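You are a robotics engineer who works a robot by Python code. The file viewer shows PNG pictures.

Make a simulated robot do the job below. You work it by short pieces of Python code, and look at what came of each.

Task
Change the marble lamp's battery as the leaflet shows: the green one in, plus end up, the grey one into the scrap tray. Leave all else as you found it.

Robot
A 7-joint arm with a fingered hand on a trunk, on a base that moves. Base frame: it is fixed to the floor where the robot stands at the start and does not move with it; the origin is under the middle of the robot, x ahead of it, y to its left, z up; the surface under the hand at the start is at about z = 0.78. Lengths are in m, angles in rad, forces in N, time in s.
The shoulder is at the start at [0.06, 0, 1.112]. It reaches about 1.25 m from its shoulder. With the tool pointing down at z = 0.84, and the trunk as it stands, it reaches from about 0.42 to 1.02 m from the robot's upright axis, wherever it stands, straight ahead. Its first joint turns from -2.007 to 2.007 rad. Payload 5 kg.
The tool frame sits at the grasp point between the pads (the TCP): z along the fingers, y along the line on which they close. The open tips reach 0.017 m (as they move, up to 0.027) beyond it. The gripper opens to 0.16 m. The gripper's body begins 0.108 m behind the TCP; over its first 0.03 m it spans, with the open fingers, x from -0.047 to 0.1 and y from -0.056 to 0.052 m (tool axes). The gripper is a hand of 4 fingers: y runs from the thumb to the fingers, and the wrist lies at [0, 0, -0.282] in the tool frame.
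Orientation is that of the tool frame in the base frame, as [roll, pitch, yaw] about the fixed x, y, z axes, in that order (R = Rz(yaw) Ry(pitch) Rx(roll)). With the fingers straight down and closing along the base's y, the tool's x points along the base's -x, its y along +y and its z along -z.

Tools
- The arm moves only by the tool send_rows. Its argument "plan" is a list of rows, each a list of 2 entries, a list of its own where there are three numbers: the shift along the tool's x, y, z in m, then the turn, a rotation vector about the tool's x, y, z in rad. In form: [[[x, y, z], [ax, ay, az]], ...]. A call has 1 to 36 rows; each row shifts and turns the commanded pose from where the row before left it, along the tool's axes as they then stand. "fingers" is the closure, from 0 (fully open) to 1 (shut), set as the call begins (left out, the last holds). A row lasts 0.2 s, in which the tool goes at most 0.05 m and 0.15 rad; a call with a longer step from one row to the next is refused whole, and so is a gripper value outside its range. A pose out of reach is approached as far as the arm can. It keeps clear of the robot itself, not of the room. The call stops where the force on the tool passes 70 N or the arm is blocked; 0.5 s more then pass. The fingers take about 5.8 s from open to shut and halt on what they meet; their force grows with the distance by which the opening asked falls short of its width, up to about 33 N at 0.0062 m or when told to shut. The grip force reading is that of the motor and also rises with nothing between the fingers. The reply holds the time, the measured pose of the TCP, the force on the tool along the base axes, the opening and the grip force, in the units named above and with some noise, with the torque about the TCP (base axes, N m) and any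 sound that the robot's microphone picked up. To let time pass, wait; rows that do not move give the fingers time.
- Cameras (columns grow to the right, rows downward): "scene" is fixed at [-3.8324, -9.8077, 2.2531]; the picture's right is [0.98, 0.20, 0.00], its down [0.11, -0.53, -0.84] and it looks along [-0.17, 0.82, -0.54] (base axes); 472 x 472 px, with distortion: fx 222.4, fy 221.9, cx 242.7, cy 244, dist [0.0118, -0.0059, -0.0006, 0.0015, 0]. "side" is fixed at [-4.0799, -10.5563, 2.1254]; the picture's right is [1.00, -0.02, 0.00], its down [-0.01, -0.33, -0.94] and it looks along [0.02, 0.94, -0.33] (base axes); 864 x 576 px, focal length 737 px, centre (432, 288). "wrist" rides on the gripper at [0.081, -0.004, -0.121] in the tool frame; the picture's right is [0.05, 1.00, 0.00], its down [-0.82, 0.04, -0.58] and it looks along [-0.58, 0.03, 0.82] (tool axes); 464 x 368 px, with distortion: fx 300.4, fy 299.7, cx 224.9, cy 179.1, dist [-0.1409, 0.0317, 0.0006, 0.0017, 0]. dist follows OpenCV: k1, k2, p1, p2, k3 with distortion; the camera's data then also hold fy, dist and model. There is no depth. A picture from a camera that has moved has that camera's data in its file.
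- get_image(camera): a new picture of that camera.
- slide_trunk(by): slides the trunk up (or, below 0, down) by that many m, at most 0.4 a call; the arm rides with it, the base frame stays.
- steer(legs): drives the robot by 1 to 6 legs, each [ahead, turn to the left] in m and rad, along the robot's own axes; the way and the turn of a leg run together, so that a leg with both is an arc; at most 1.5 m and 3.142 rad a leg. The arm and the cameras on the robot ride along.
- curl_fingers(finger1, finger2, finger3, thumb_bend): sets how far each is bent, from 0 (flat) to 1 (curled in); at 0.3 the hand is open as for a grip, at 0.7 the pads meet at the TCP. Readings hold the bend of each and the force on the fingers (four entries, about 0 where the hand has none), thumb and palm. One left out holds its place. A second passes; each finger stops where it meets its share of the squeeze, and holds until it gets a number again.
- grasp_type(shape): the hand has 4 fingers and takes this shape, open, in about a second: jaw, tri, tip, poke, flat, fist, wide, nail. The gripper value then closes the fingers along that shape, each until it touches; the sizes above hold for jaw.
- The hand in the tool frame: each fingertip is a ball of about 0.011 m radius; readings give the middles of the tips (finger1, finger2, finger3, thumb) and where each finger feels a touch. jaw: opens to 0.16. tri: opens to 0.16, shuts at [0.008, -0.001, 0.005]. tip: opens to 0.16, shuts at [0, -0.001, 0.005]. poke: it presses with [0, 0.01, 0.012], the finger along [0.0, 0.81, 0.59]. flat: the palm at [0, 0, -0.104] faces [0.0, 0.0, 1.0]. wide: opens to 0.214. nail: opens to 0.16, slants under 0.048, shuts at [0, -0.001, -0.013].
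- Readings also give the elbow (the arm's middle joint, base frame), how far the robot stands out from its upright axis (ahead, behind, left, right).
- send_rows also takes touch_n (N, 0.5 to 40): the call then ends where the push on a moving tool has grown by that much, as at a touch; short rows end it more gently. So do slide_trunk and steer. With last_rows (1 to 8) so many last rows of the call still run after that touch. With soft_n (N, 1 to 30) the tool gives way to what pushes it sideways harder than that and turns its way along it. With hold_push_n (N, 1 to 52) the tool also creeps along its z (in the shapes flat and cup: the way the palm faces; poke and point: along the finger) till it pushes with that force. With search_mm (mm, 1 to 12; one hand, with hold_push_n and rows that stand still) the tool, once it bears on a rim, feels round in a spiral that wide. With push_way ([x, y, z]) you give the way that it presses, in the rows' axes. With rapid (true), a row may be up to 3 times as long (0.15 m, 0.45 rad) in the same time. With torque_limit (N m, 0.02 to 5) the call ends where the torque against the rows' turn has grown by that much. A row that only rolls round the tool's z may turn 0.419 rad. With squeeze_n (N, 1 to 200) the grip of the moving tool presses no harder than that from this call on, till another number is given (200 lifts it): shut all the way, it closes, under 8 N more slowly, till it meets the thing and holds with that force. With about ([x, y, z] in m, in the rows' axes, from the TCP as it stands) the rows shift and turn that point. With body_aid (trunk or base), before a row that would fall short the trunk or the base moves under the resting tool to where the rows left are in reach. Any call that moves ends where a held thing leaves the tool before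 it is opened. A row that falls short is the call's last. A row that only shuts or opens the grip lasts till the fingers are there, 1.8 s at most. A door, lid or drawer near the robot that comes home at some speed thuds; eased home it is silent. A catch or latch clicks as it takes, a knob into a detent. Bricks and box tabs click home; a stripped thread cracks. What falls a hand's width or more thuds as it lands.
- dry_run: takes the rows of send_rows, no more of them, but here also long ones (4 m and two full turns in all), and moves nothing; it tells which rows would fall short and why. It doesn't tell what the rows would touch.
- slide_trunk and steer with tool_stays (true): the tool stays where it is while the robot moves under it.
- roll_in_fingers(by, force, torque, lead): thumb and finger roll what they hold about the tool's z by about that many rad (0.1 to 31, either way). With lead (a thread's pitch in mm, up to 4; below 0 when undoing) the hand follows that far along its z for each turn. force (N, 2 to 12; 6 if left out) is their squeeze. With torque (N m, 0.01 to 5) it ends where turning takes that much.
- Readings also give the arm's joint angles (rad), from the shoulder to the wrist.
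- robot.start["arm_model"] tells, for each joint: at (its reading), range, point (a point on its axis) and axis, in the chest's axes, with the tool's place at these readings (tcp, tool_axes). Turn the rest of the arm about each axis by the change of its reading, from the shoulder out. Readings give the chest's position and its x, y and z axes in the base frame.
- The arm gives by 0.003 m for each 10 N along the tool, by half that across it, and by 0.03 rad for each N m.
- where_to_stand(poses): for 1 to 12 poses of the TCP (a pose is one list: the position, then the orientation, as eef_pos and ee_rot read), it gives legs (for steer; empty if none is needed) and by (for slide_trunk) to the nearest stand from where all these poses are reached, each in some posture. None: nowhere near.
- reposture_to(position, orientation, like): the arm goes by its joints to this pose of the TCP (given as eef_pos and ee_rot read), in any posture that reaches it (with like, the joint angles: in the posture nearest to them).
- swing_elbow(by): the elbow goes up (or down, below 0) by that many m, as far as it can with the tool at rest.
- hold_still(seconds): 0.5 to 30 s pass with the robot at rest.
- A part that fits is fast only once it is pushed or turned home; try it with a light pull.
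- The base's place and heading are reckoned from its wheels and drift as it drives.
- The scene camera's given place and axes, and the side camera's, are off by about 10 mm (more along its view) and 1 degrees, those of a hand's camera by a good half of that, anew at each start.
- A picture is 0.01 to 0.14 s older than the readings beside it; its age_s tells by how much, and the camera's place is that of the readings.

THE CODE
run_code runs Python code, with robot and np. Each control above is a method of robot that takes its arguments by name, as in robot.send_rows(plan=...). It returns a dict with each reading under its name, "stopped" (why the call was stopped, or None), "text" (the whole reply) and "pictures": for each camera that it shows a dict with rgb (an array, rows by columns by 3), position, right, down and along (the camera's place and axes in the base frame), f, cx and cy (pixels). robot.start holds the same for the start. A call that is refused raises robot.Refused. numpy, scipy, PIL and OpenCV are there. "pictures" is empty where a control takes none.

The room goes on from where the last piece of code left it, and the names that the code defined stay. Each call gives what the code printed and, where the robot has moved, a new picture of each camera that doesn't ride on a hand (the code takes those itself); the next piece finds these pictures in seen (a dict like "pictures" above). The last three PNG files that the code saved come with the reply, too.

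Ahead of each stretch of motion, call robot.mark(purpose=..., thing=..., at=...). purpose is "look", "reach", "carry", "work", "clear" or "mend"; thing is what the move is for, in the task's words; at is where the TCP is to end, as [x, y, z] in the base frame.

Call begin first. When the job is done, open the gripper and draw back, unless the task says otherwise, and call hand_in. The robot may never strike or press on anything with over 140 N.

Request:
begin()

```text
The code runs in /workdir/runs/start0.
time_s: 0.0
eef_pos: [0.6848, -0.2124, 1.0133]
ee_rot: [3.139, 0.001, -3.141]
wrist_force: [-0.4, 0.9, -0.5]
torque: [0.02, -0.01, -0.03]
gripper_width: 0.16
grip_force: 0.1
shape: jaw
bend: [0.3, 0.3, 0.3, 0.3]
finger forces: [0.0, 0.0, 0.1, 0.0, 0.0, 0.0]
fingertips: [[0.0302, 0.0896, 0.0075], [0.0002, 0.0897, 0.0066], [-0.0301, 0.091, 0.0061], [0.0003, -0.0923, 0.0043]]
joint angles: [0.618, 0.497, 0.384, 1.745, -0.222, 0.942, -1.716]
elbow: [0.288, -0.1454, 1.5311]
trunk travel left (down, up): [-0.467, 0.523]
robot x, y, heading: [-0.0013, -0.0018, -0.0]
stands out: [0.742, 0.31, 0.35, 0.35]
chest position: [0.0002, 0.0008, 1.1131]
chest axes: [[1.0, 0.0, -0.0001], [0.0, 1.0, 0.0], [0.0001, 0.0, 1.0]]
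at 0 s; pictures: scene, side
```

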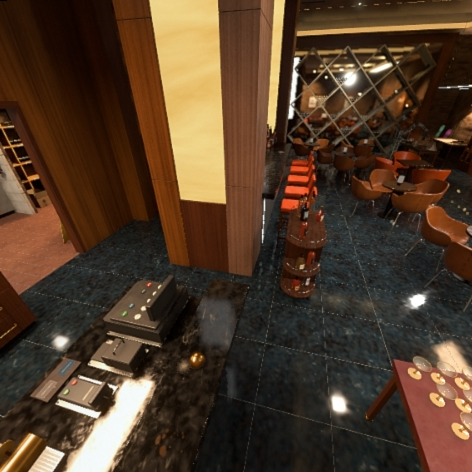

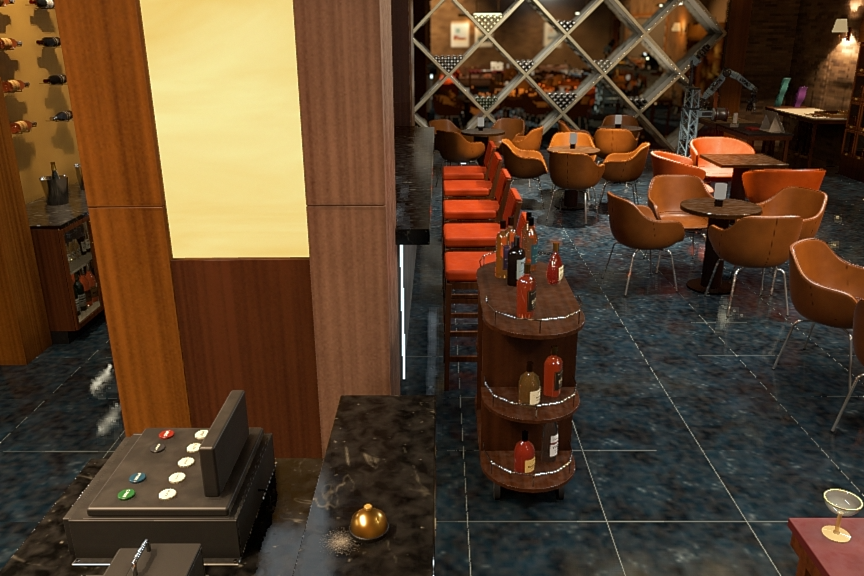

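```python
from PIL import Image
import cv2
print(robot.start.keys())
print(robot.start['arm_model'])
def save(p,name,s=2):
    im=Image.fromarray(p['rgb']); im=im.resize((im.width*s,im.height*s),Image.LANCZOS); im.save(name)
r=robot.get_image(camera='wrist'); print(r['text']); p=r['pictures']['wrist']
print({k:v for k,v in p.items() if k!='rgb'})
save(p,'w0.png'); W0=p
s=robot.get_image(camera='side')['pictures']['side']
Image.fromarray(s['rgb'][30:200,650:864]).resize((214*5,170*5),Image.LANCZOS).save('s0.png')
```

```text
dict_keys(['stopped', 'text', 'time_s', 'eef_pos', 'ee_rot', 'wrist_force', 'torque', 'gripper_width', 'grip_force', 'shape', 'bend', 'finger forces', 'fingertips', 'joint angles', 'elbow', 'trunk travel left (down, up)', 'robot x, y, heading', 'stands out', 'chest position', 'chest axes', 'pictures', 'arm_model'])
{'at': [0.61767, 0.49672, 0.3845, 1.74568, -0.22166, 0.94178, -1.71479], 'range': [[-1.95477, 1.95477], [-0.31416, 2.70526], [-2.56563, 2.56563], [0.03491, 2.56563], [-2.86234, 2.86234], [-2.00713, 2.00713], [-3.00197, 3.00197]], 'point': [[0.0599, 0.0, -0.0999], [0.0599, 0.0, 0.0001], [0.1181, -0.0413, 0.1317], [0.2919, -0.1449, 0.4199], [0.4331, -0.1749, 0.3673], [0.684, -0.2111, 0.1831], [0.684, -0.2111, 0.1131]], 'axis': [[0.0001, 0.0, -1.0], [0.5791, 0.8152, 0.0], [0.3884, -0.276, 0.8792], [0.2679, 0.9467, 0.1788], [0.8006, -0.1156, -0.5879], [0.1435, 0.9896, 0.0009], [0.0006, 0.0008, -1.0]], 'slides': [False, False, False, False, False, False, False], 'tcp': [0.6842, -0.2109, -0.0987], 'tool_axes': [[-1.0, 0.0, -0.0006], [0.0, 1.0, 0.0008], [0.0006, 0.0008, -1.0]]}
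taken
{'position': array([ 0.6033, -0.2169,  1.1344]), 'right': array([-5.070e-02,  9.988e-01,  5.000e-04]), 'down': array([0.8144, 0.0411, 0.5789]), 'along': array([ 0.5781,  0.0297, -0.8155]), 'f': 300.4, 'cx': 224.9, 'cy': 179.1, 'fy': 299.7, 'dist': array([-0.1409,  0.0317,  0.0006,  0.0017,  0.    ]), 'model': 'radial', 'age_s': 0.132}
at 0 s; pictures: w0.png, s0.png
```

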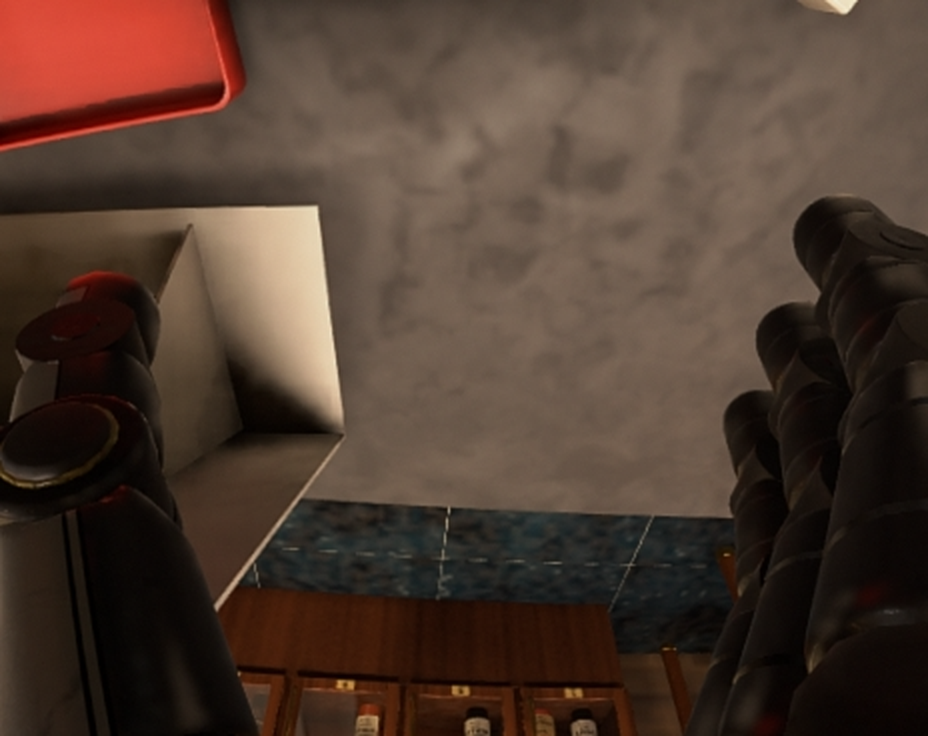

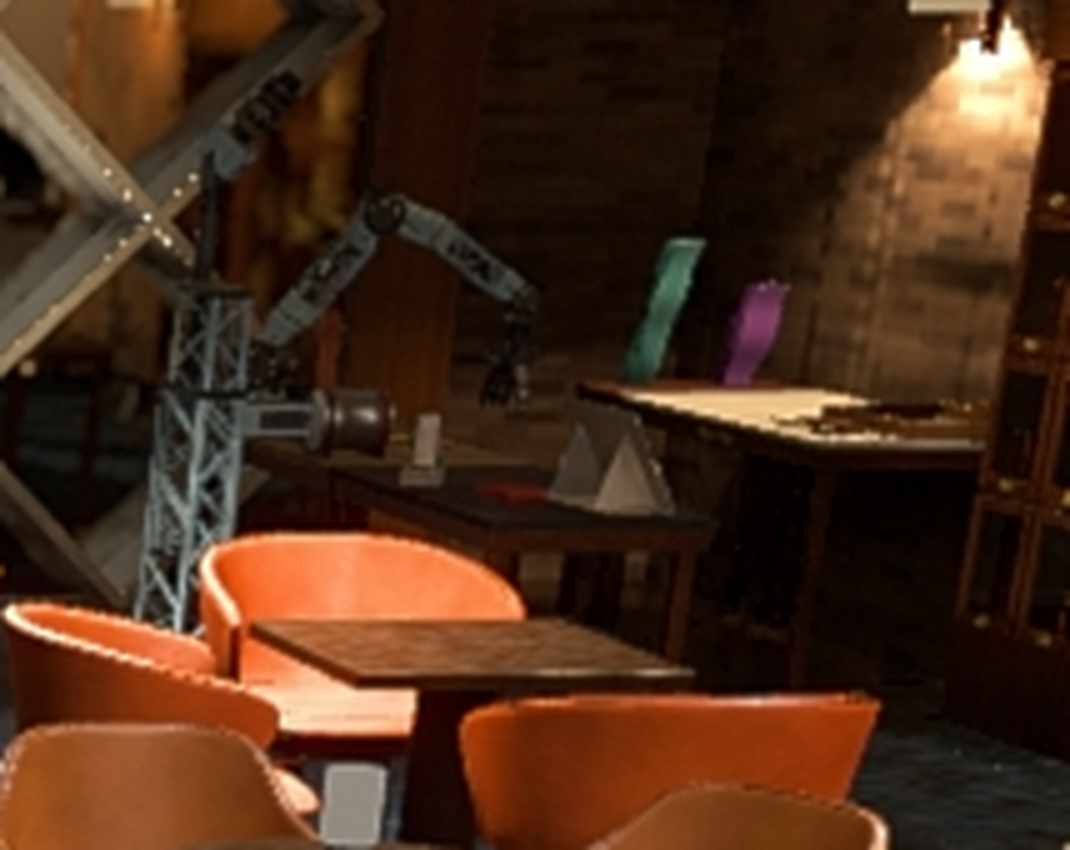

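```python
from scipy.spatial.transform import Rotation as Rot
def ray(p,u,v):
    K=np.array([[p['f'],0,p['cx']],[0,p.get('fy',p['f']),p['cy']],[0,0,1]])
    d=np.array(p.get('dist',np.zeros(5)),float)
    n=cv2.undistortPointsIter(np.array([[[u,v]]],float),K,d,None,None,(3,50,1e-9))[0,0]
    w=np.array(p['along'])+n[0]*np.array(p['right'])+n[1]*np.array(p['down'])
    return np.array(p['position']),w/np.linalg.norm(w)
def hit(p,u,v,z):
    o,d=ray(p,u,v); return o+d*(z-o[2])/d[2]
def proj(p,X):
    X=np.atleast_2d(X)-np.array(p['position'])
    c=np.stack([X@np.array(p['right']),X@np.array(p['down']),X@np.array(p['along'])],1)
    K=np.array([[p['f'],0,p['cx']],[0,p.get('fy',p['f']),p['cy']],[0,0,1]])
    return cv2.projectPoints(c,np.zeros(3),np.zeros(3),K,np.array(p.get('dist',np.zeros(5)),float))[0][:,0]
def tri(obs):
    A=np.zeros((3,3));b=np.zeros(3);rs=[]
    for p,u,v in obs:
        o,d=ray(p,u,v);M=np.eye(3)-np.outer(d,d);A+=M;b+=M@o;rs.append((o,M))
    X=np.linalg.solve(A,b);return X,[float(np.linalg.norm(M@(X-o))) for o,M in rs]
np.set_printoptions(precision=4,suppress=True)
for uv in [(317,207),(343,435),(0,215),(190,225),(243,430),(245,85),(0,150),(845,12),(310,498),(720,518)]:
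    print(uv,hit(W0,uv[0]/2,uv[1]/2,0.78))
def gam(a,g=0.6): return (255*(a/255.)**g).astype(np.uint8)
Image.fromarray(gam(W0['rgb'])[::-1,::-1]).resize((928,736),Image.LANCZOS).save('w0.png')
ss=np.mean([robot.get_image(camera='side')['pictures']['side']['rgb'].astype(float) for i in range(8)],0)
Image.fromarray(gam(ss[85:155,700:810])).resize((1100,700),Image.BICUBIC).save('s0.png')
```

```text
(317, 207) [ 0.7431 -0.2925  0.78  ]
(343, 435) [ 0.9344 -0.2857  0.78  ]
(0, 215) [ 0.7517 -0.5116  0.78  ]
(190, 225) [ 0.7575 -0.3767  0.78  ]
(243, 430) [ 0.9341 -0.3674  0.78  ]
(245, 85) [ 0.6701 -0.3298  0.78  ]
(0, 150) [ 0.7075 -0.4958  0.78  ]
(845, 12) [0.608  0.0021 0.78  ]
(310, 498) [ 1.0123 -0.3198  0.78  ]
(720, 518) [1.0251 0.0573 0.78  ]
at 0 s; pictures: w0.png, s0.png
```

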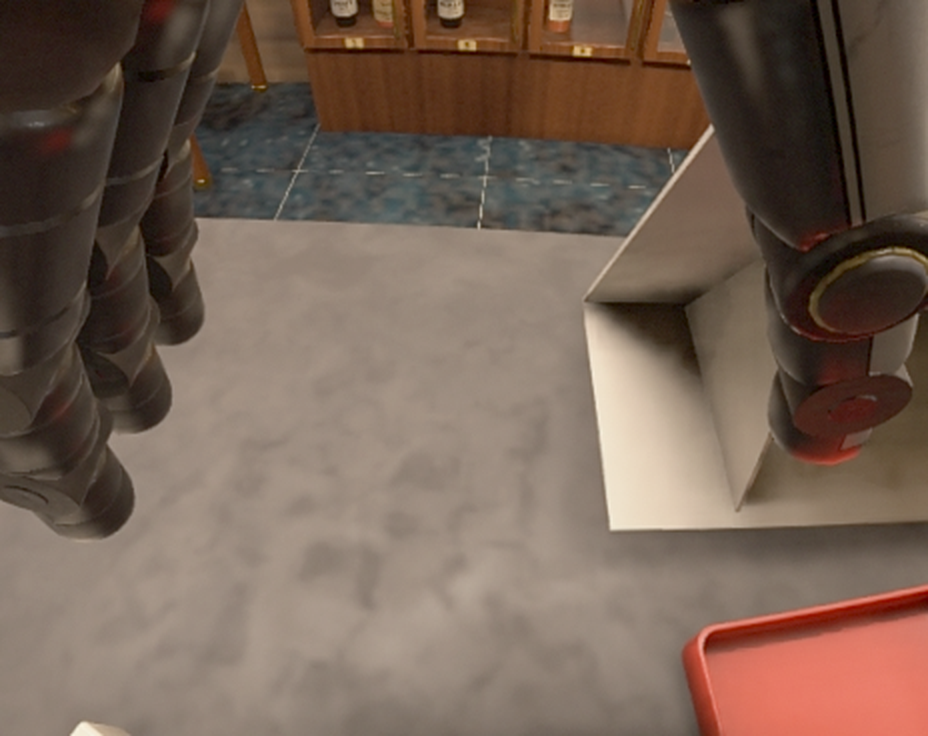

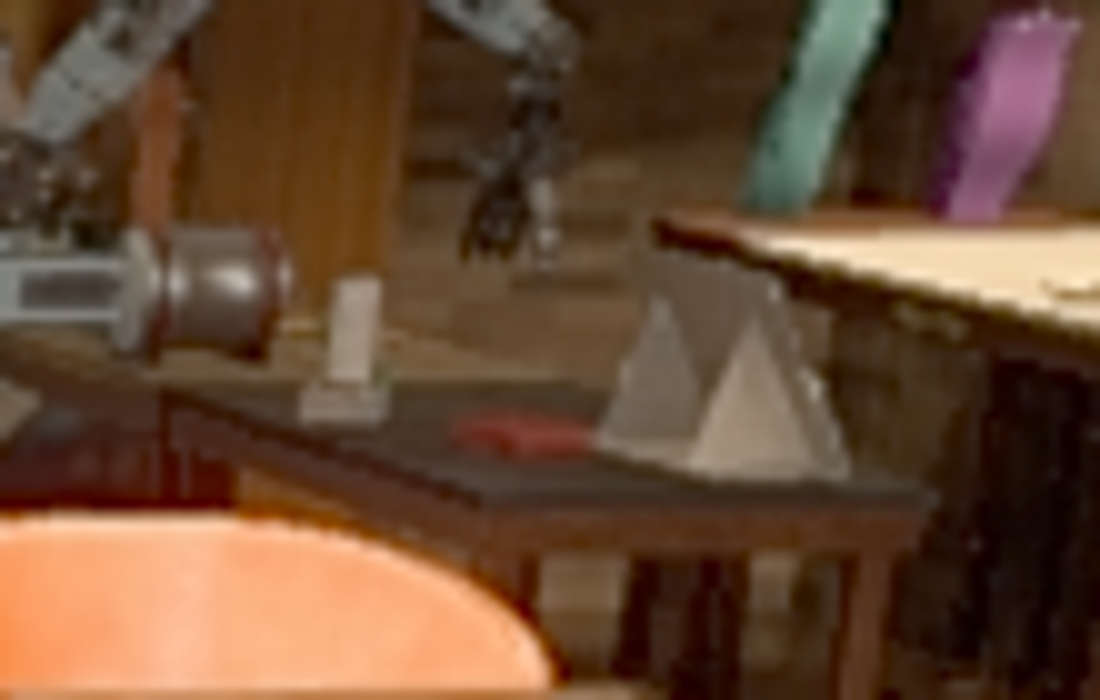

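```python
last=dict(robot.start)
def upd(r):
    global last
    last=r; return r
def pose():
    return np.array(last['eef_pos']),Rot.from_euler('xyz',last['ee_rot'])
RD=Rot.from_matrix(np.diag([-1.,1,-1]))
def Rz(d): return Rot.from_euler('z',d,degrees=True)
def Ry(d): return Rot.from_euler('y',d,degrees=True)
def Rx(d): return Rot.from_euler('x',d,degrees=True)
def mkrows(wps,step=0.035,ang=0.12,start=None):
    p,R=start if start else pose(); rows=[]
    for w in wps:
        q,Q=np.array(w[0],float),(w[1] if w[1] is not None else R)
        st=w[2] if len(w)>2 else step
        rv=(R.inv()*Q).as_rotvec()
        n=max(1,int(np.ceil(max(np.linalg.norm(q-p)/st,np.linalg.norm(rv)/ang)-1e-6)))
        d=(q-p)/n
        for i in range(n):
            rows.append([R.inv().apply(d).tolist(),(rv/n).tolist()]); R=R*Rot.from_rotvec(rv/n)
        p=q
    return rows
def show(r):
    print({k:r.get(k) for k in ['stopped','time_s','eef_pos','ee_rot','wrist_force','torque','gripper_width','grip_force','finger forces']})
def go(wps,step=0.035,ang=0.12,start=None,**kw):
    rows=mkrows(wps,step,ang,start)
    for i in range(0,len(rows),36):
        r=upd(robot.send_rows(plan=rows[i:i+36],**kw))
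        if r['stopped']: break
    show(r); return r
def dry(wps,start=None):
    print(robot.dry_run(plan=mkrows(wps,0.1,0.3,start))['text'])
def snap(n=4):
    ps=[robot.get_image(camera='wrist')['pictures']['wrist'] for i in range(n)]
    p=dict(ps[-1]); p['rgb']=np.mean([q['rgb'].astype(float) for q in ps],0).round().astype(np.uint8)
    for k in ['position','right','down','along']: p[k]=np.mean([q[k] for q in ps],0)
    return p
def save(p,name,s=2,g=0.75,box=None):
    a=gam(p['rgb'],g)
    if box: a=a[box[1]:box[3],box[0]:box[2]]
    Image.fromarray(a).resize((a.shape[1]*s,a.shape[0]*s),Image.BICUBIC).save(name)
T=([0.49,-0.10,1.14],Ry(15)*RD)
print((Ry(15)*RD).apply([0,0,1]))
dry([T])
```

```text
[-0.2588  0.     -0.9659]
every row is in reach
fingertips at the last pose, as now bent (base frame): [[0.459, -0.008, 1.141], [0.488, -0.008, 1.133], [0.517, -0.008, 1.125], [0.488, -0.19, 1.136]]
at 0 s; pictures: scene, side
```

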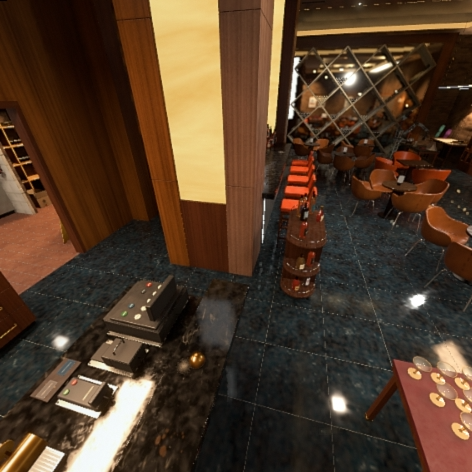

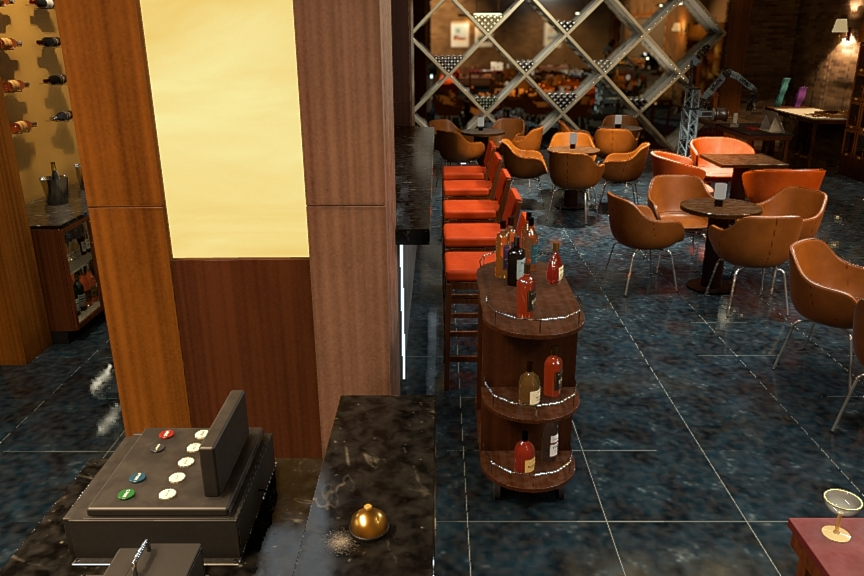

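```python
robot.mark(purpose='look',thing='marble lamp, batteries and leaflet',at=T[0])
go([T])
W1=snap(); save(W1,'w1.png')
```

```text
{'stopped': None, 'time_s': 2.1, 'eef_pos': [0.4903, -0.1006, 1.1389], 'ee_rot': [-3.138, -0.255, 3.137], 'wrist_force': [-0.5, -0.4, -0.5], 'torque': [0.0, 0.0, -0.02], 'gripper_width': 0.16, 'grip_force': 0.1, 'finger forces': [0.1, 0.1, 0.0, 0.0, 0.0, 0.0]}
at 2 s; pictures: scene, side, w1.png
```

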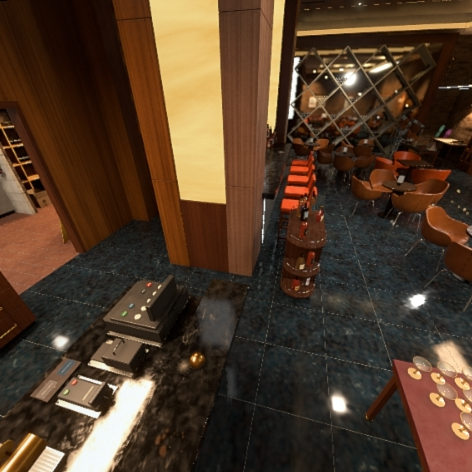

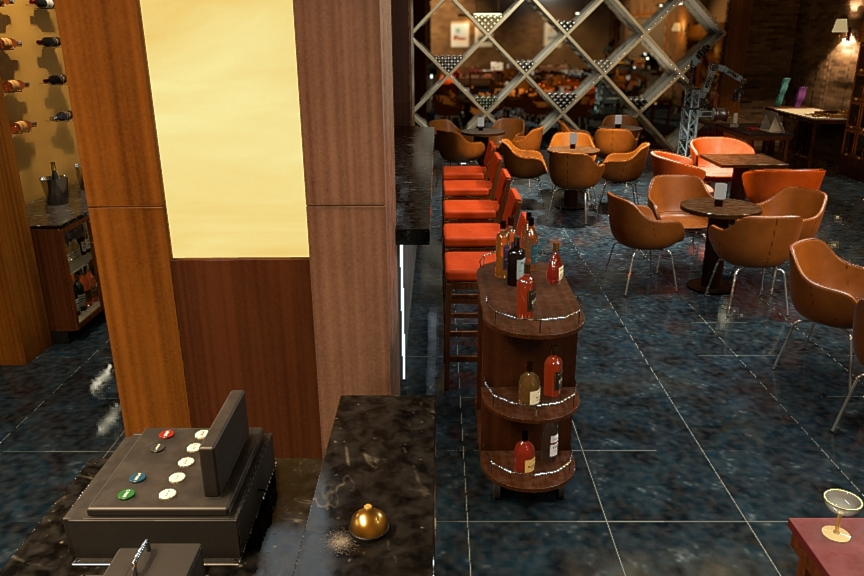

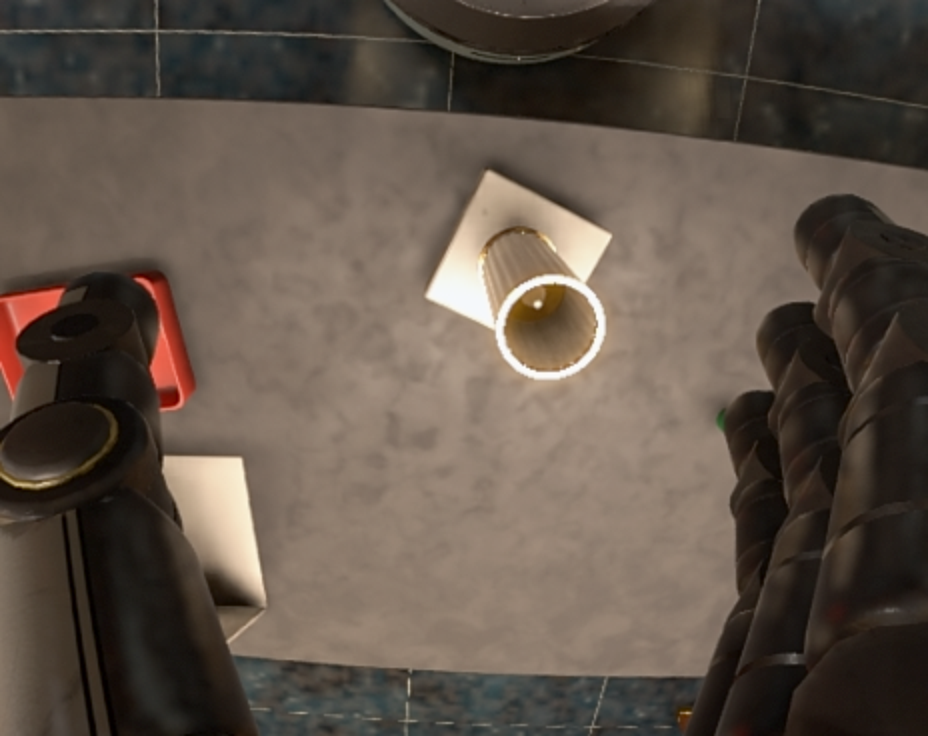

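```python
save(W1,'w1.png',s=8,g=1.0,box=(200,75,320,200))
for uv in [(489,170),(612,235),(426,295)]: print(uv,hit(W1,uv[0]/2,uv[1]/2,0.82))
for uv in [(722,420),(243,458),(266,606),(163,272),(193,395),(450,112),(410,668)]: print(uv,hit(W1,uv[0]/2,uv[1]/2,0.78))
print(tri([(W0,317/2,207/2),(W1,243/2,458/2)]),tri([(W0,343/2,435/2),(W1,266/2,606/2)]))
for z in [0.93,0.96,1.0]: print(hit(W1,551/2,327/2,z),hit(W1,497/2,327/2,z),hit(W1,605/2,327/2,z))
```

```text
(489, 170) [ 0.4646 -0.071   0.82  ]
(612, 235) [0.5077 0.0267 0.82  ]
(426, 295) [ 0.5621 -0.114   0.82  ]
(722, 420) [0.6813 0.1703 0.78  ]
(243, 458) [ 0.7404 -0.2857  0.78  ]
(266, 606) [ 0.9274 -0.2791  0.78  ]
(163, 272) [ 0.56   -0.3433  0.78  ]
(193, 395) [ 0.6758 -0.3279  0.78  ]
(450, 112) [ 0.4233 -0.1013  0.78  ]
(410, 668) [ 1.013 -0.12   0.78 ]
(array([ 0.7541, -0.2963,  0.7551]), [0.001941544654815151, 0.0019415446548151543]) (array([ 0.9728, -0.2944,  0.7363]), [0.00190277220885019, 0.0019027722088499738])
[ 0.5498 -0.0355  0.93  ] [ 0.5513 -0.0684  0.93  ] [ 0.5482 -0.0021  0.93  ]
[ 0.5405 -0.0416  0.96  ] [ 0.5418 -0.0716  0.96  ] [ 0.539  -0.0111  0.96  ]
[ 0.528  -0.0497  1.    ] [ 0.5292 -0.076   1.    ] [ 0.5268 -0.0231  1.    ]
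at 2 s; pictures: w1.png
```

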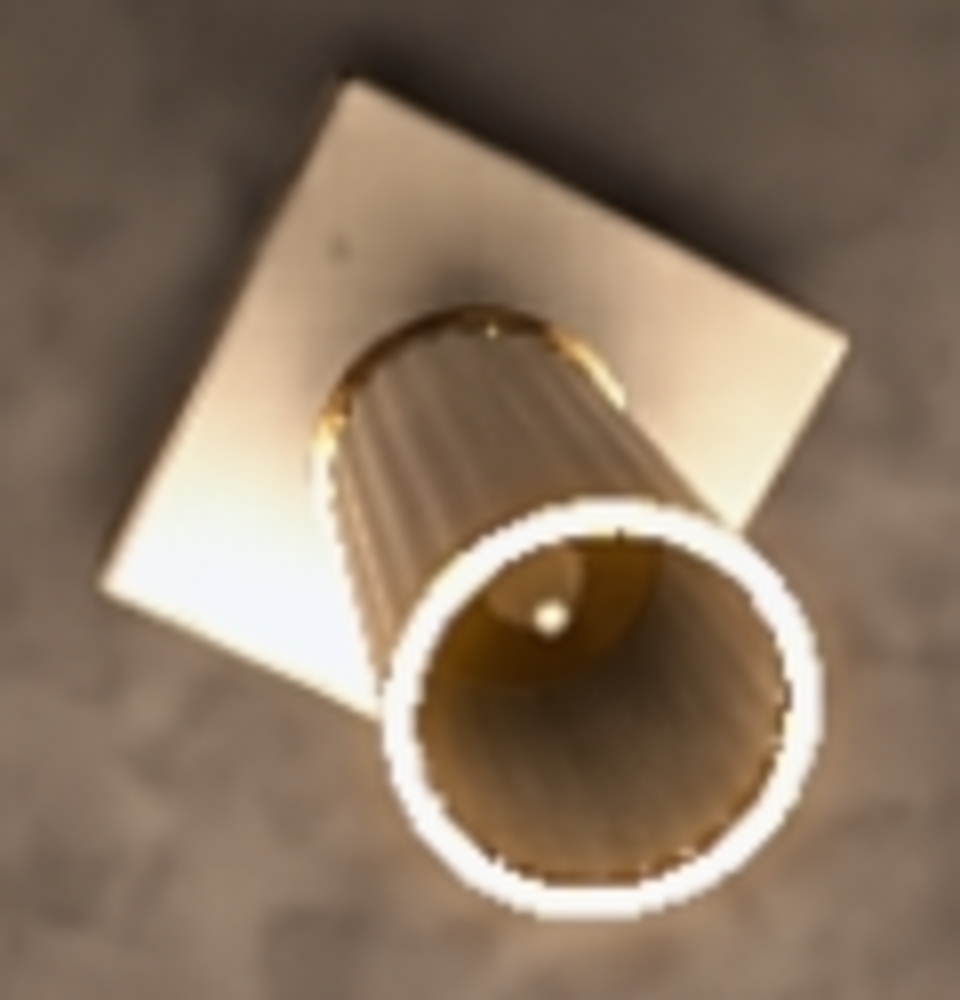

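```python
print(last['joint angles'],last['chest position'])
def camat(p,R):
    return dict(W1,position=np.array(p)+R.apply([0.081,-0.004,-0.121]),right=R.apply(CR),down=R.apply(CD),along=R.apply(CA))
p_,R_=pose(); CR,CD,CA=[R_.inv().apply(W1[k]) for k in ['right','down','along']]
board=np.array([[0.95,-0.29,0.77],[0.965,-0.71,0.77],[0.845,-0.71,1.05],[0.83,-0.29,1.05]])
for tcp,tilt,yaw in [([0.97,-0.36,1.07],-8,-155),([1.0,-0.38,1.06],-12,-155),([0.98,-0.40,1.05],-12,-160)]:
    Q=Rz(-20)*Ry(tilt)*Rz(20)*Rz(yaw)*RD
    c=camat(tcp,Q); print(c['position'],proj(c,board))
    dry([([0.78,-0.18,1.15],Rz(-80)*RD),(tcp,Q)])
```

```text
[0.604, 0.106, 0.433, 2.0, -0.091, 1.297, -1.698] [0.0002, 0.0009, 1.1131]
[ 1.0254 -0.3162  1.1974] [[148.6577  59.0678]
 [379.034  165.7956]
 [431.79   353.8001]
 [ 42.5894 281.1724]]
would fall short: row 10 (row 10: the arm is stretched; short by 0.006 m and 0.035 rad; the last pose is in reach with the trunk moved by 0.05 m; with body_aid the robot looks for a place from which the rows are in reach)
fingertips at the last pose, as now bent (base frame): [[1.035, -0.425, 1.073], [1.008, -0.438, 1.07], [0.981, -0.45, 1.067], [0.932, -0.273, 1.055]]
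[ 1.047  -0.3331  1.1897] [[114.8763  86.0263]
 [353.0006 183.6248]
 [409.0563 375.9732]
 [ -4.5408 325.0915]]
would fall short: row 10 (row 10: the arm is stretched; short by 0.026 m and 0.105 rad; the last pose is in reach with the trunk moved by 0.1 m; with body_aid the robot looks for a place from which the rows are in reach)
fingertips at the last pose, as now bent (base frame): [[1.065, -0.444, 1.068], [1.038, -0.457, 1.064], [1.011, -0.47, 1.06], [0.963, -0.293, 1.04]]
[ 1.0299 -0.3595  1.1807] [[107.2505  76.823 ]
 [366.769  162.9413]
 [442.6806 364.2996]
 [-20.3885 324.2364]]
would fall short: row 10 (row 10: the arm is stretched; short by 0.006 m and 0.017 rad; the last pose is in reach with the trunk moved by 0.05 m; with body_aid the robot looks for a place from which the rows are in reach)
fingertips at the last pose, as now bent (base frame): [[1.038, -0.47, 1.058], [1.01, -0.481, 1.053], [0.983, -0.491, 1.049], [0.95, -0.31, 1.031]]
at 2 s; pictures: scene, side
```

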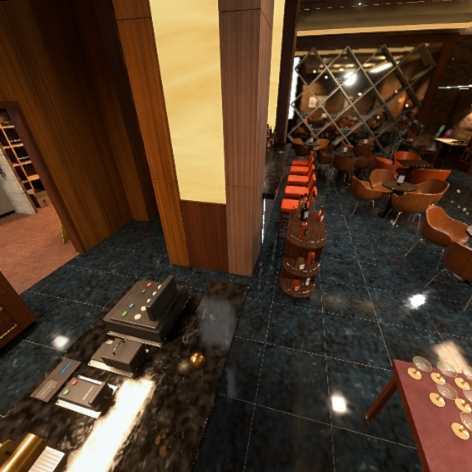

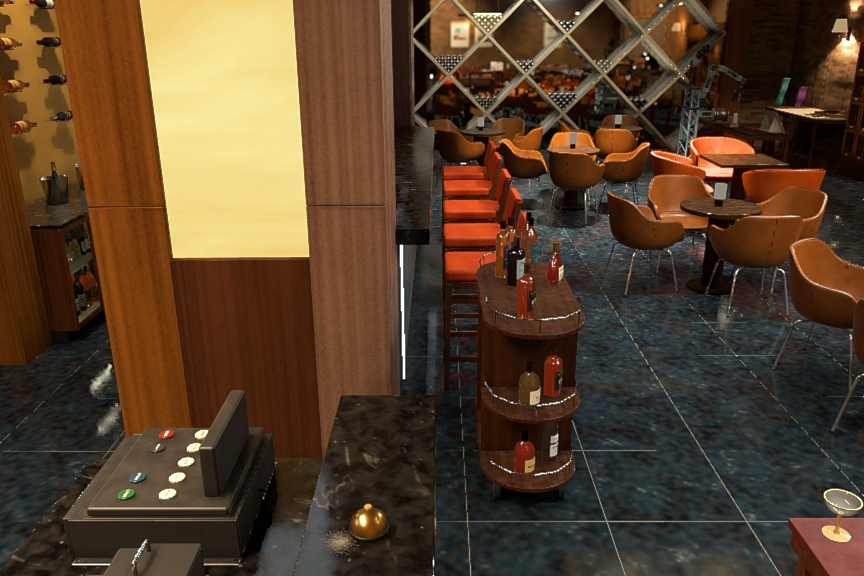

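```python
from scipy.optimize import differential_evolution
free=np.array([[5,5],[459,5],[459,90],[392,95],[375,160],[358,200],[342,363],[128,363],[85,250],[82,135],[5,130]],np.float32)
def mk(x): return np.array(x[:3]),Rot.from_rotvec([x[3],x[4],0])*Rz(x[5])*RD
def cost(x):
    p,Q=mk(x); c=camat(p,Q)
    X=board-c['position']; cs=(X@c['along'])/np.linalg.norm(X,axis=1)
    if cs.min()<0.6: return 1e3-cs.min()
    uv=proj(c,board)
    pen=sum(max(0,-cv2.pointPolygonTest(free,(float(a),float(b)),True)) for a,b in uv)
    w=p+Q.apply([0,0,-0.282]); pen+=max(0,np.linalg.norm(w-[0.06,0,1.113])-0.935)*3000
    pen+=max(0,1.04-p[2])*3000
    return pen-np.sqrt(cv2.contourArea(uv.astype(np.float32)))*0.3-np.linalg.norm(uv[1]-uv[2])*0.3-300*(c['position']-board[0])@np.array([0.92,0,0.39])
res=differential_evolution(cost,[(0.9,1.2),(-0.6,-0.1),(1.0,1.3),(-0.6,0.6),(-0.6,0.6),(-200,-90)],seed=0,maxiter=60,popsize=12,polish=False)
print(res.x,res.fun); p,Q=mk(res.x); c=camat(p,Q); print(c['position'],proj(c,board))
```

```text
[   0.941    -0.3869    1.0746   -0.5967   -0.0117 -199.9584] -206.8843143697573
[ 1.017  -0.3385  1.1889] [[ 28.4945 128.5551]
 [276.3873   3.4773]
 [455.4332  90.5903]
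 [141.6329 360.9669]]
at 2 s; pictures: none, as the robot has not moved
```

```python
for tcp,rv,yaw in [([1.01,-0.29,1.05],[-0.1,-0.2,0],-145),([1.01,-0.30,1.05],[-0.2,-0.18,0],-155)]:
    Q=Rot.from_rotvec(rv)*Rz(yaw)*RD
    c=camat(tcp,Q); print(c['position'],proj(c,board),np.linalg.norm(tcp+Q.apply([0,0,-0.282])-[0.06,0,1.113]))
    dry([([0.78,-0.12,1.13],Rz(-75)*RD),(tcp,Q)])
```

```text
[ 1.0493 -0.2279  1.1758] [[156.7738 109.4447]
 [347.467  220.5036]
 [387.04   397.2499]
 [ 75.9941 361.0491]] 0.9554874853835144
every row is in reach
fingertips at the last pose, as now bent (base frame): [[1.085, -0.342, 1.061], [1.06, -0.359, 1.058], [1.036, -0.377, 1.055], [0.959, -0.212, 1.026]]
[ 1.0597 -0.2377  1.1719] [[143.9937 105.5109]
 [357.1898 181.157 ]
 [420.4332 350.1288]
 [105.6231 367.6734]] 0.955521809850562
every row is in reach
fingertips at the last pose, as now bent (base frame): [[1.073, -0.363, 1.066], [1.046, -0.376, 1.064], [1.02, -0.389, 1.062], [0.973, -0.216, 1.02]]
at 2 s; pictures: scene, side
```

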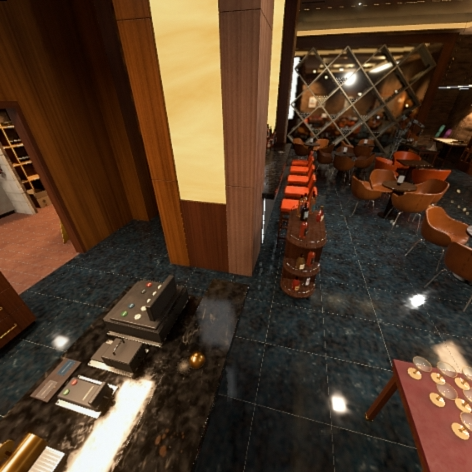

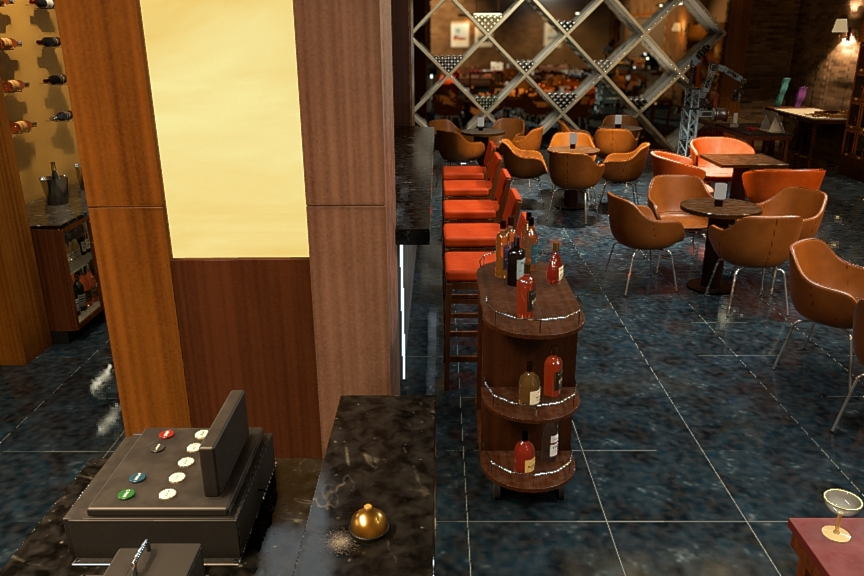

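```python
tcp=[1.01,-0.30,1.05]; Q=Rot.from_rotvec([-0.22,-0.16,0])*Rz(-155)*RD
robot.mark(purpose='look',thing='leaflet',at=tcp)
go([([0.82,-0.13,1.13],Rz(-85)*RD),(tcp,Q)],ang=0.14)
W2=snap(8); save(W2,'w2.png',s=3,g=1)
```

```text
{'stopped': None, 'time_s': 6.7, 'eef_pos': [1.0106, -0.2951, 1.047], 'ee_rot': [2.883, -0.045, 0.451], 'wrist_force': [0.0, 0.6, 1.9], 'torque': [0.06, -0.02, 0.0], 'gripper_width': 0.16, 'grip_force': 0.2, 'finger forces': [0.0, 0.1, 0.0, 0.1, 0.1, 0.1]}
at 7 s; pictures: scene, side, w2.png
```

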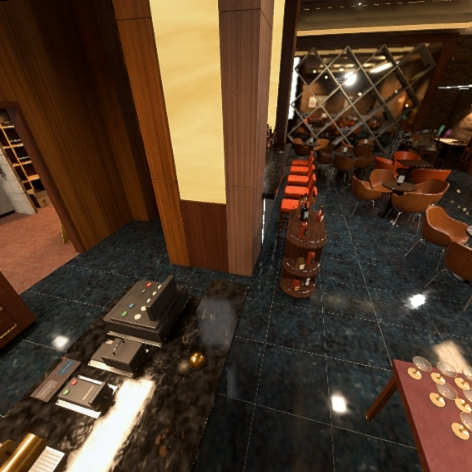

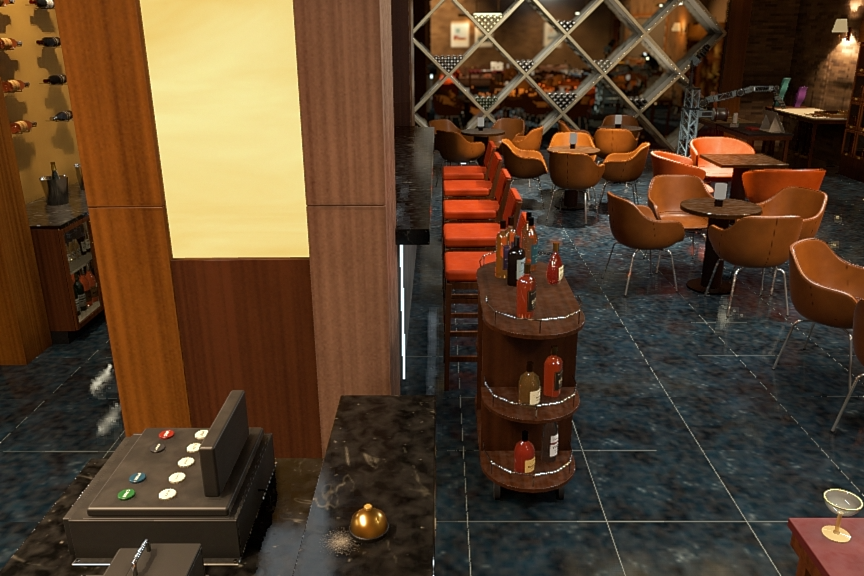

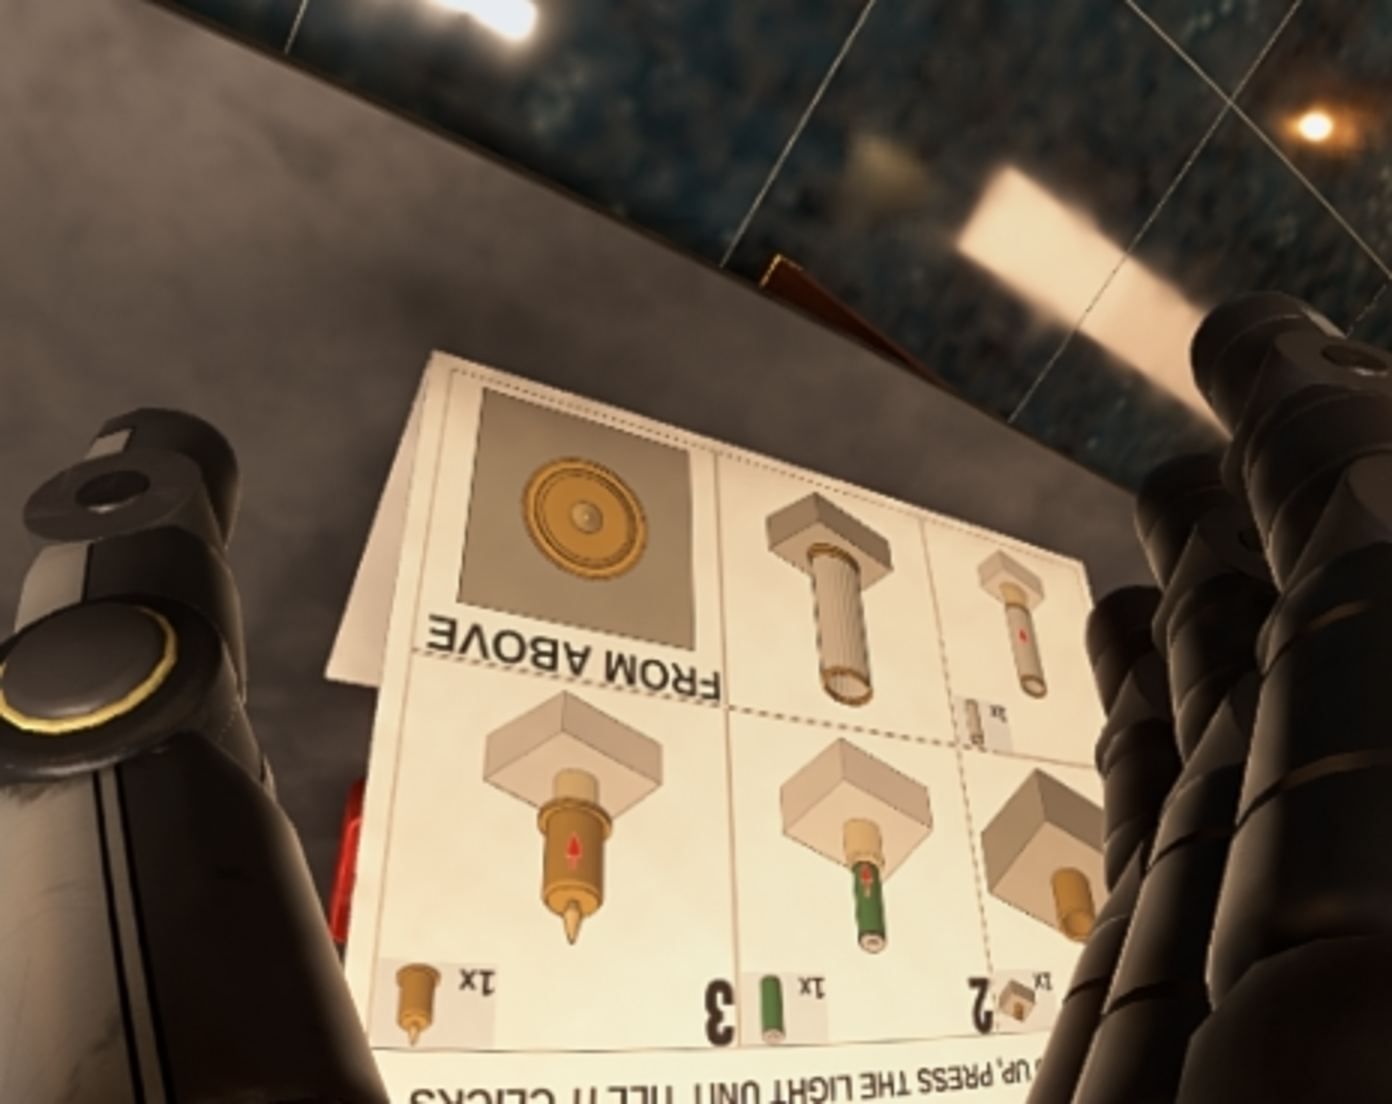

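```python
K=np.array([[W2['f'],0,W2['cx']],[0,W2['fy'],W2['cy']],[0,0,1]]);D=np.array(W2['dist'])
src=np.array([[452,370],[922,520],[413,650],[956,745],[368,1048],[738,1048],[727,706],[716,452]],float)/3-1/3
dst=np.array([[3,2],[1,2],[3,1],[1,1],[3,0],[2,0],[2,1],[2,2]],float)*[450,450]+[30,200]
n=cv2.undistortPoints(src[:,None],K,D)[:,0]
H,_=cv2.findHomography(dst,n)
gx,gy=np.meshgrid(np.arange(1420),np.arange(1150))
q=cv2.perspectiveTransform(np.stack([gx,gy],-1).reshape(-1,1,2).astype(float),H)[:,0]
uv=cv2.projectPoints(np.c_[q,np.ones(len(q))],np.zeros(3),np.zeros(3),K,D)[0].reshape(1150,1420,2).astype(np.float32)
Image.fromarray(cv2.remap(W2['rgb'],uv[...,0],uv[...,1],cv2.INTER_CUBIC)).save('leaf.png')
print(tri([(W0,343/2,435/2),(W1,266/2,606/2),(W2,434/3,351/3)]),tri([(W0,317/2,207/2),(W1,243/2,458/2),(W2,326/3,679/3)]))
```

```text
(array([ 0.9328, -0.2876,  0.7784]), [0.002898526710037713, 0.007547867251418194, 0.008841592852865496]) (array([ 0.7415, -0.2946,  0.781 ]), [0.0026231129998098416, 0.008729675001920529, 0.011025104558076938])
at 7 s; pictures: leaf.png
```

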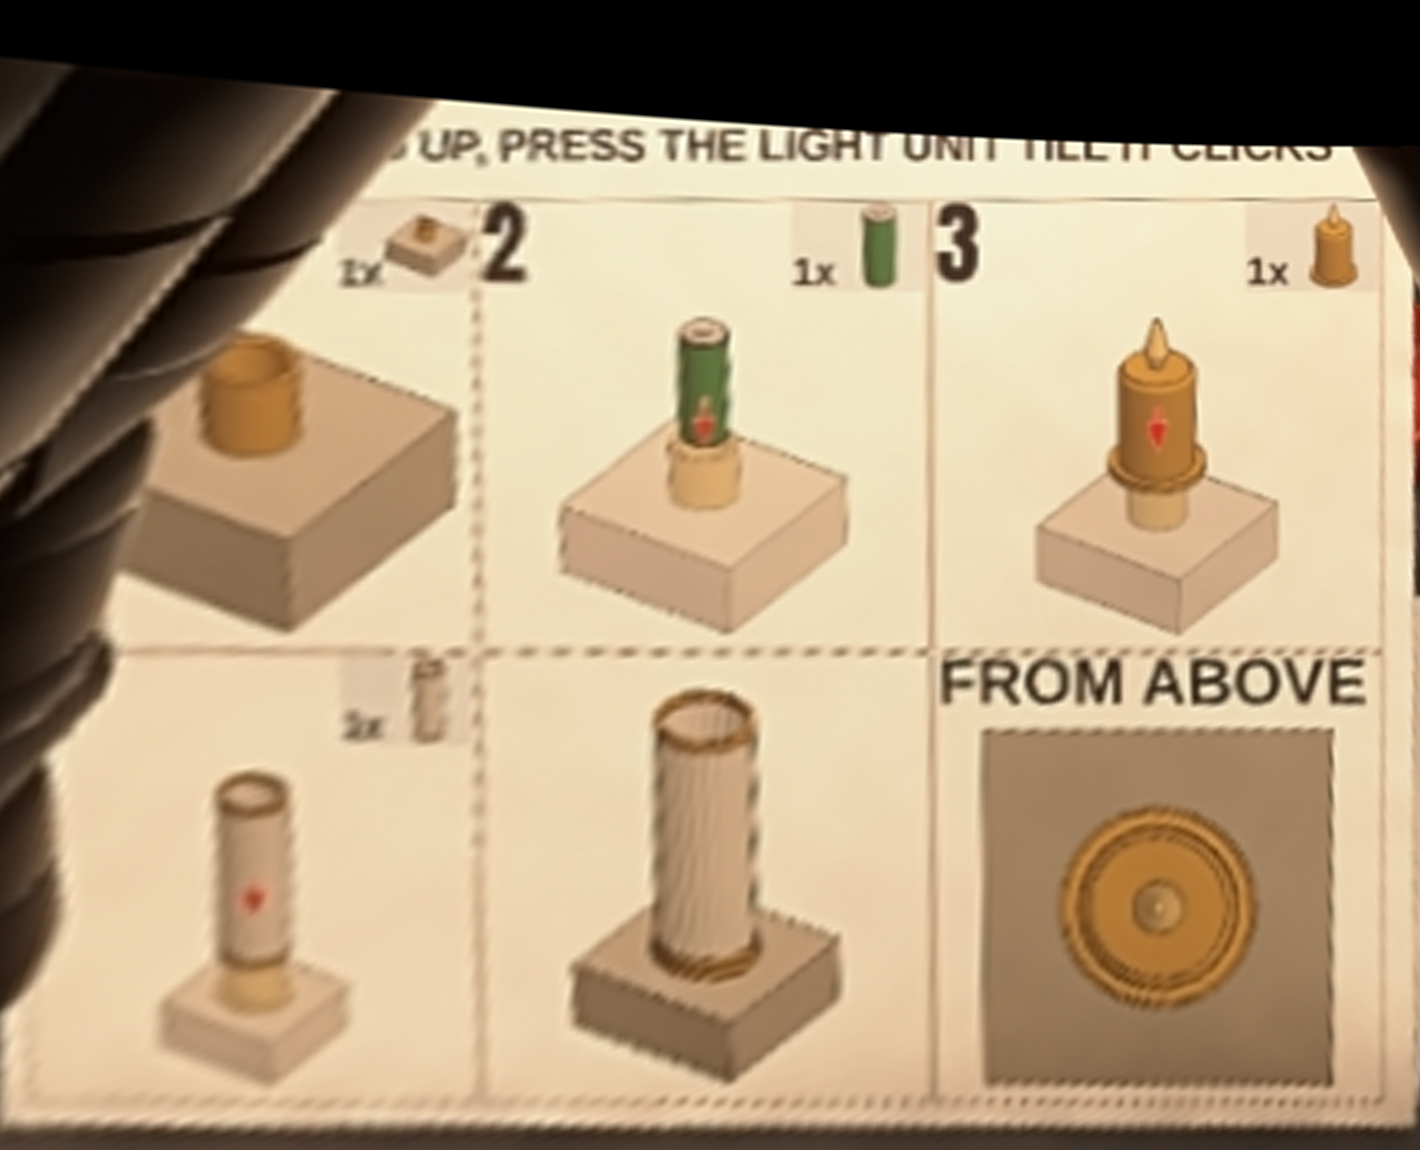

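```python
obj=np.c_[(dst-[30,200])/450,np.zeros(8)]
ok,rv,tv=cv2.solvePnP(obj,src,K,D)
Rc=np.stack([W2['right'],W2['down'],W2['along']],1); Rb=cv2.Rodrigues(rv)[0]
def bp(a,b): return Rc@(Rb@np.array([a,b,0])+tv[:,0])
s=(0.78-W2['position'][2])/bp(3.07,2.07)[2]; print(s)
hd=np.array([W2['position']+s*bp(a,b) for a,b in [(3.07,2.07),(-0.07,2.07),(3.07,0),(-0.07,0),(3.07,-0.45),(-0.07,-0.45)]]);print(hd)
for tcp,rv_,yaw in [([0.99,-0.22,1.08],[-0.35,-0.0,0],-135),([0.97,-0.22,1.09],[-0.4,-0.0,0],-130),([0.98,-0.24,1.08],[-0.4,0.05,0],-135)]:
    Q=Rot.from_rotvec(rv_)*Rz(yaw)*RD
    c=camat(tcp,Q); print(c['position'],proj(c,hd),np.linalg.norm(tcp+Q.apply([0,0,-0.282])-[0.06,0,1.113]))
print(last['joint angles'],last['chest position'])
```

```text
0.13279481889791822
[[ 0.9334 -0.2968  0.78  ]
 [ 0.9576 -0.713   0.7873]
 [ 0.7973 -0.3006  1.0188]
 [ 0.8216 -0.7168  1.0261]
 [ 0.7678 -0.3014  1.0708]
 [ 0.792  -0.7176  1.078 ]]
[ 1.0444 -0.122   1.1731] [[179.3696  57.3946]
 [320.344  169.1073]
 [124.986  258.8212]
 [311.7973 294.5697]
 [111.6211 316.0811]
 [309.0072 325.4496]] 0.966376031945853
[ 1.019  -0.1134  1.1763] [[180.8439  31.945 ]
 [307.4849 157.2515]
 [119.1428 232.088 ]
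 [293.7764 278.8565]
 [103.7449 289.9013]
 [289.866  308.6773]] 0.946723808125758
[ 1.0397 -0.1381  1.1653] [[173.255   26.459 ]
 [320.412  147.7412]
 [114.5764 238.4691]
 [308.6856 275.1059]
 [100.9288 297.4609]
 [305.1658 305.9023]] 0.9695619763795308
[0.234, 1.201, -0.131, 0.319, -0.044, 1.417, 0.86] [-0.0001, 0.0009, 1.1133]
at 7 s; pictures: none, as the robot has not moved
```

```python
tcp=[0.97,-0.22,1.09];Q=Rot.from_rotvec([-0.38,0,0])*Rz(-132)*RD
robot.mark(purpose='look',thing='leaflet',at=tcp)
go([(tcp,Q)])
W3=snap(8); Image.fromarray(W3['rgb'][::-1,::-1]).resize((1392,1104),Image.BICUBIC).save('w3.png')
```

```text
{'stopped': None, 'time_s': 8.0, 'eef_pos': [0.97, -0.2233, 1.0911], 'ee_rot': [2.878, 0.277, 0.794], 'wrist_force': [0.4, 0.0, 0.3], 'torque': [0.07, 0.0, -0.01], 'gripper_width': 0.16, 'grip_force': 0.1, 'finger forces': [0.1, 0.0, 0.0, 0.0, 0.1, 0.0]}
at 8 s; pictures: scene, side, w3.png
```

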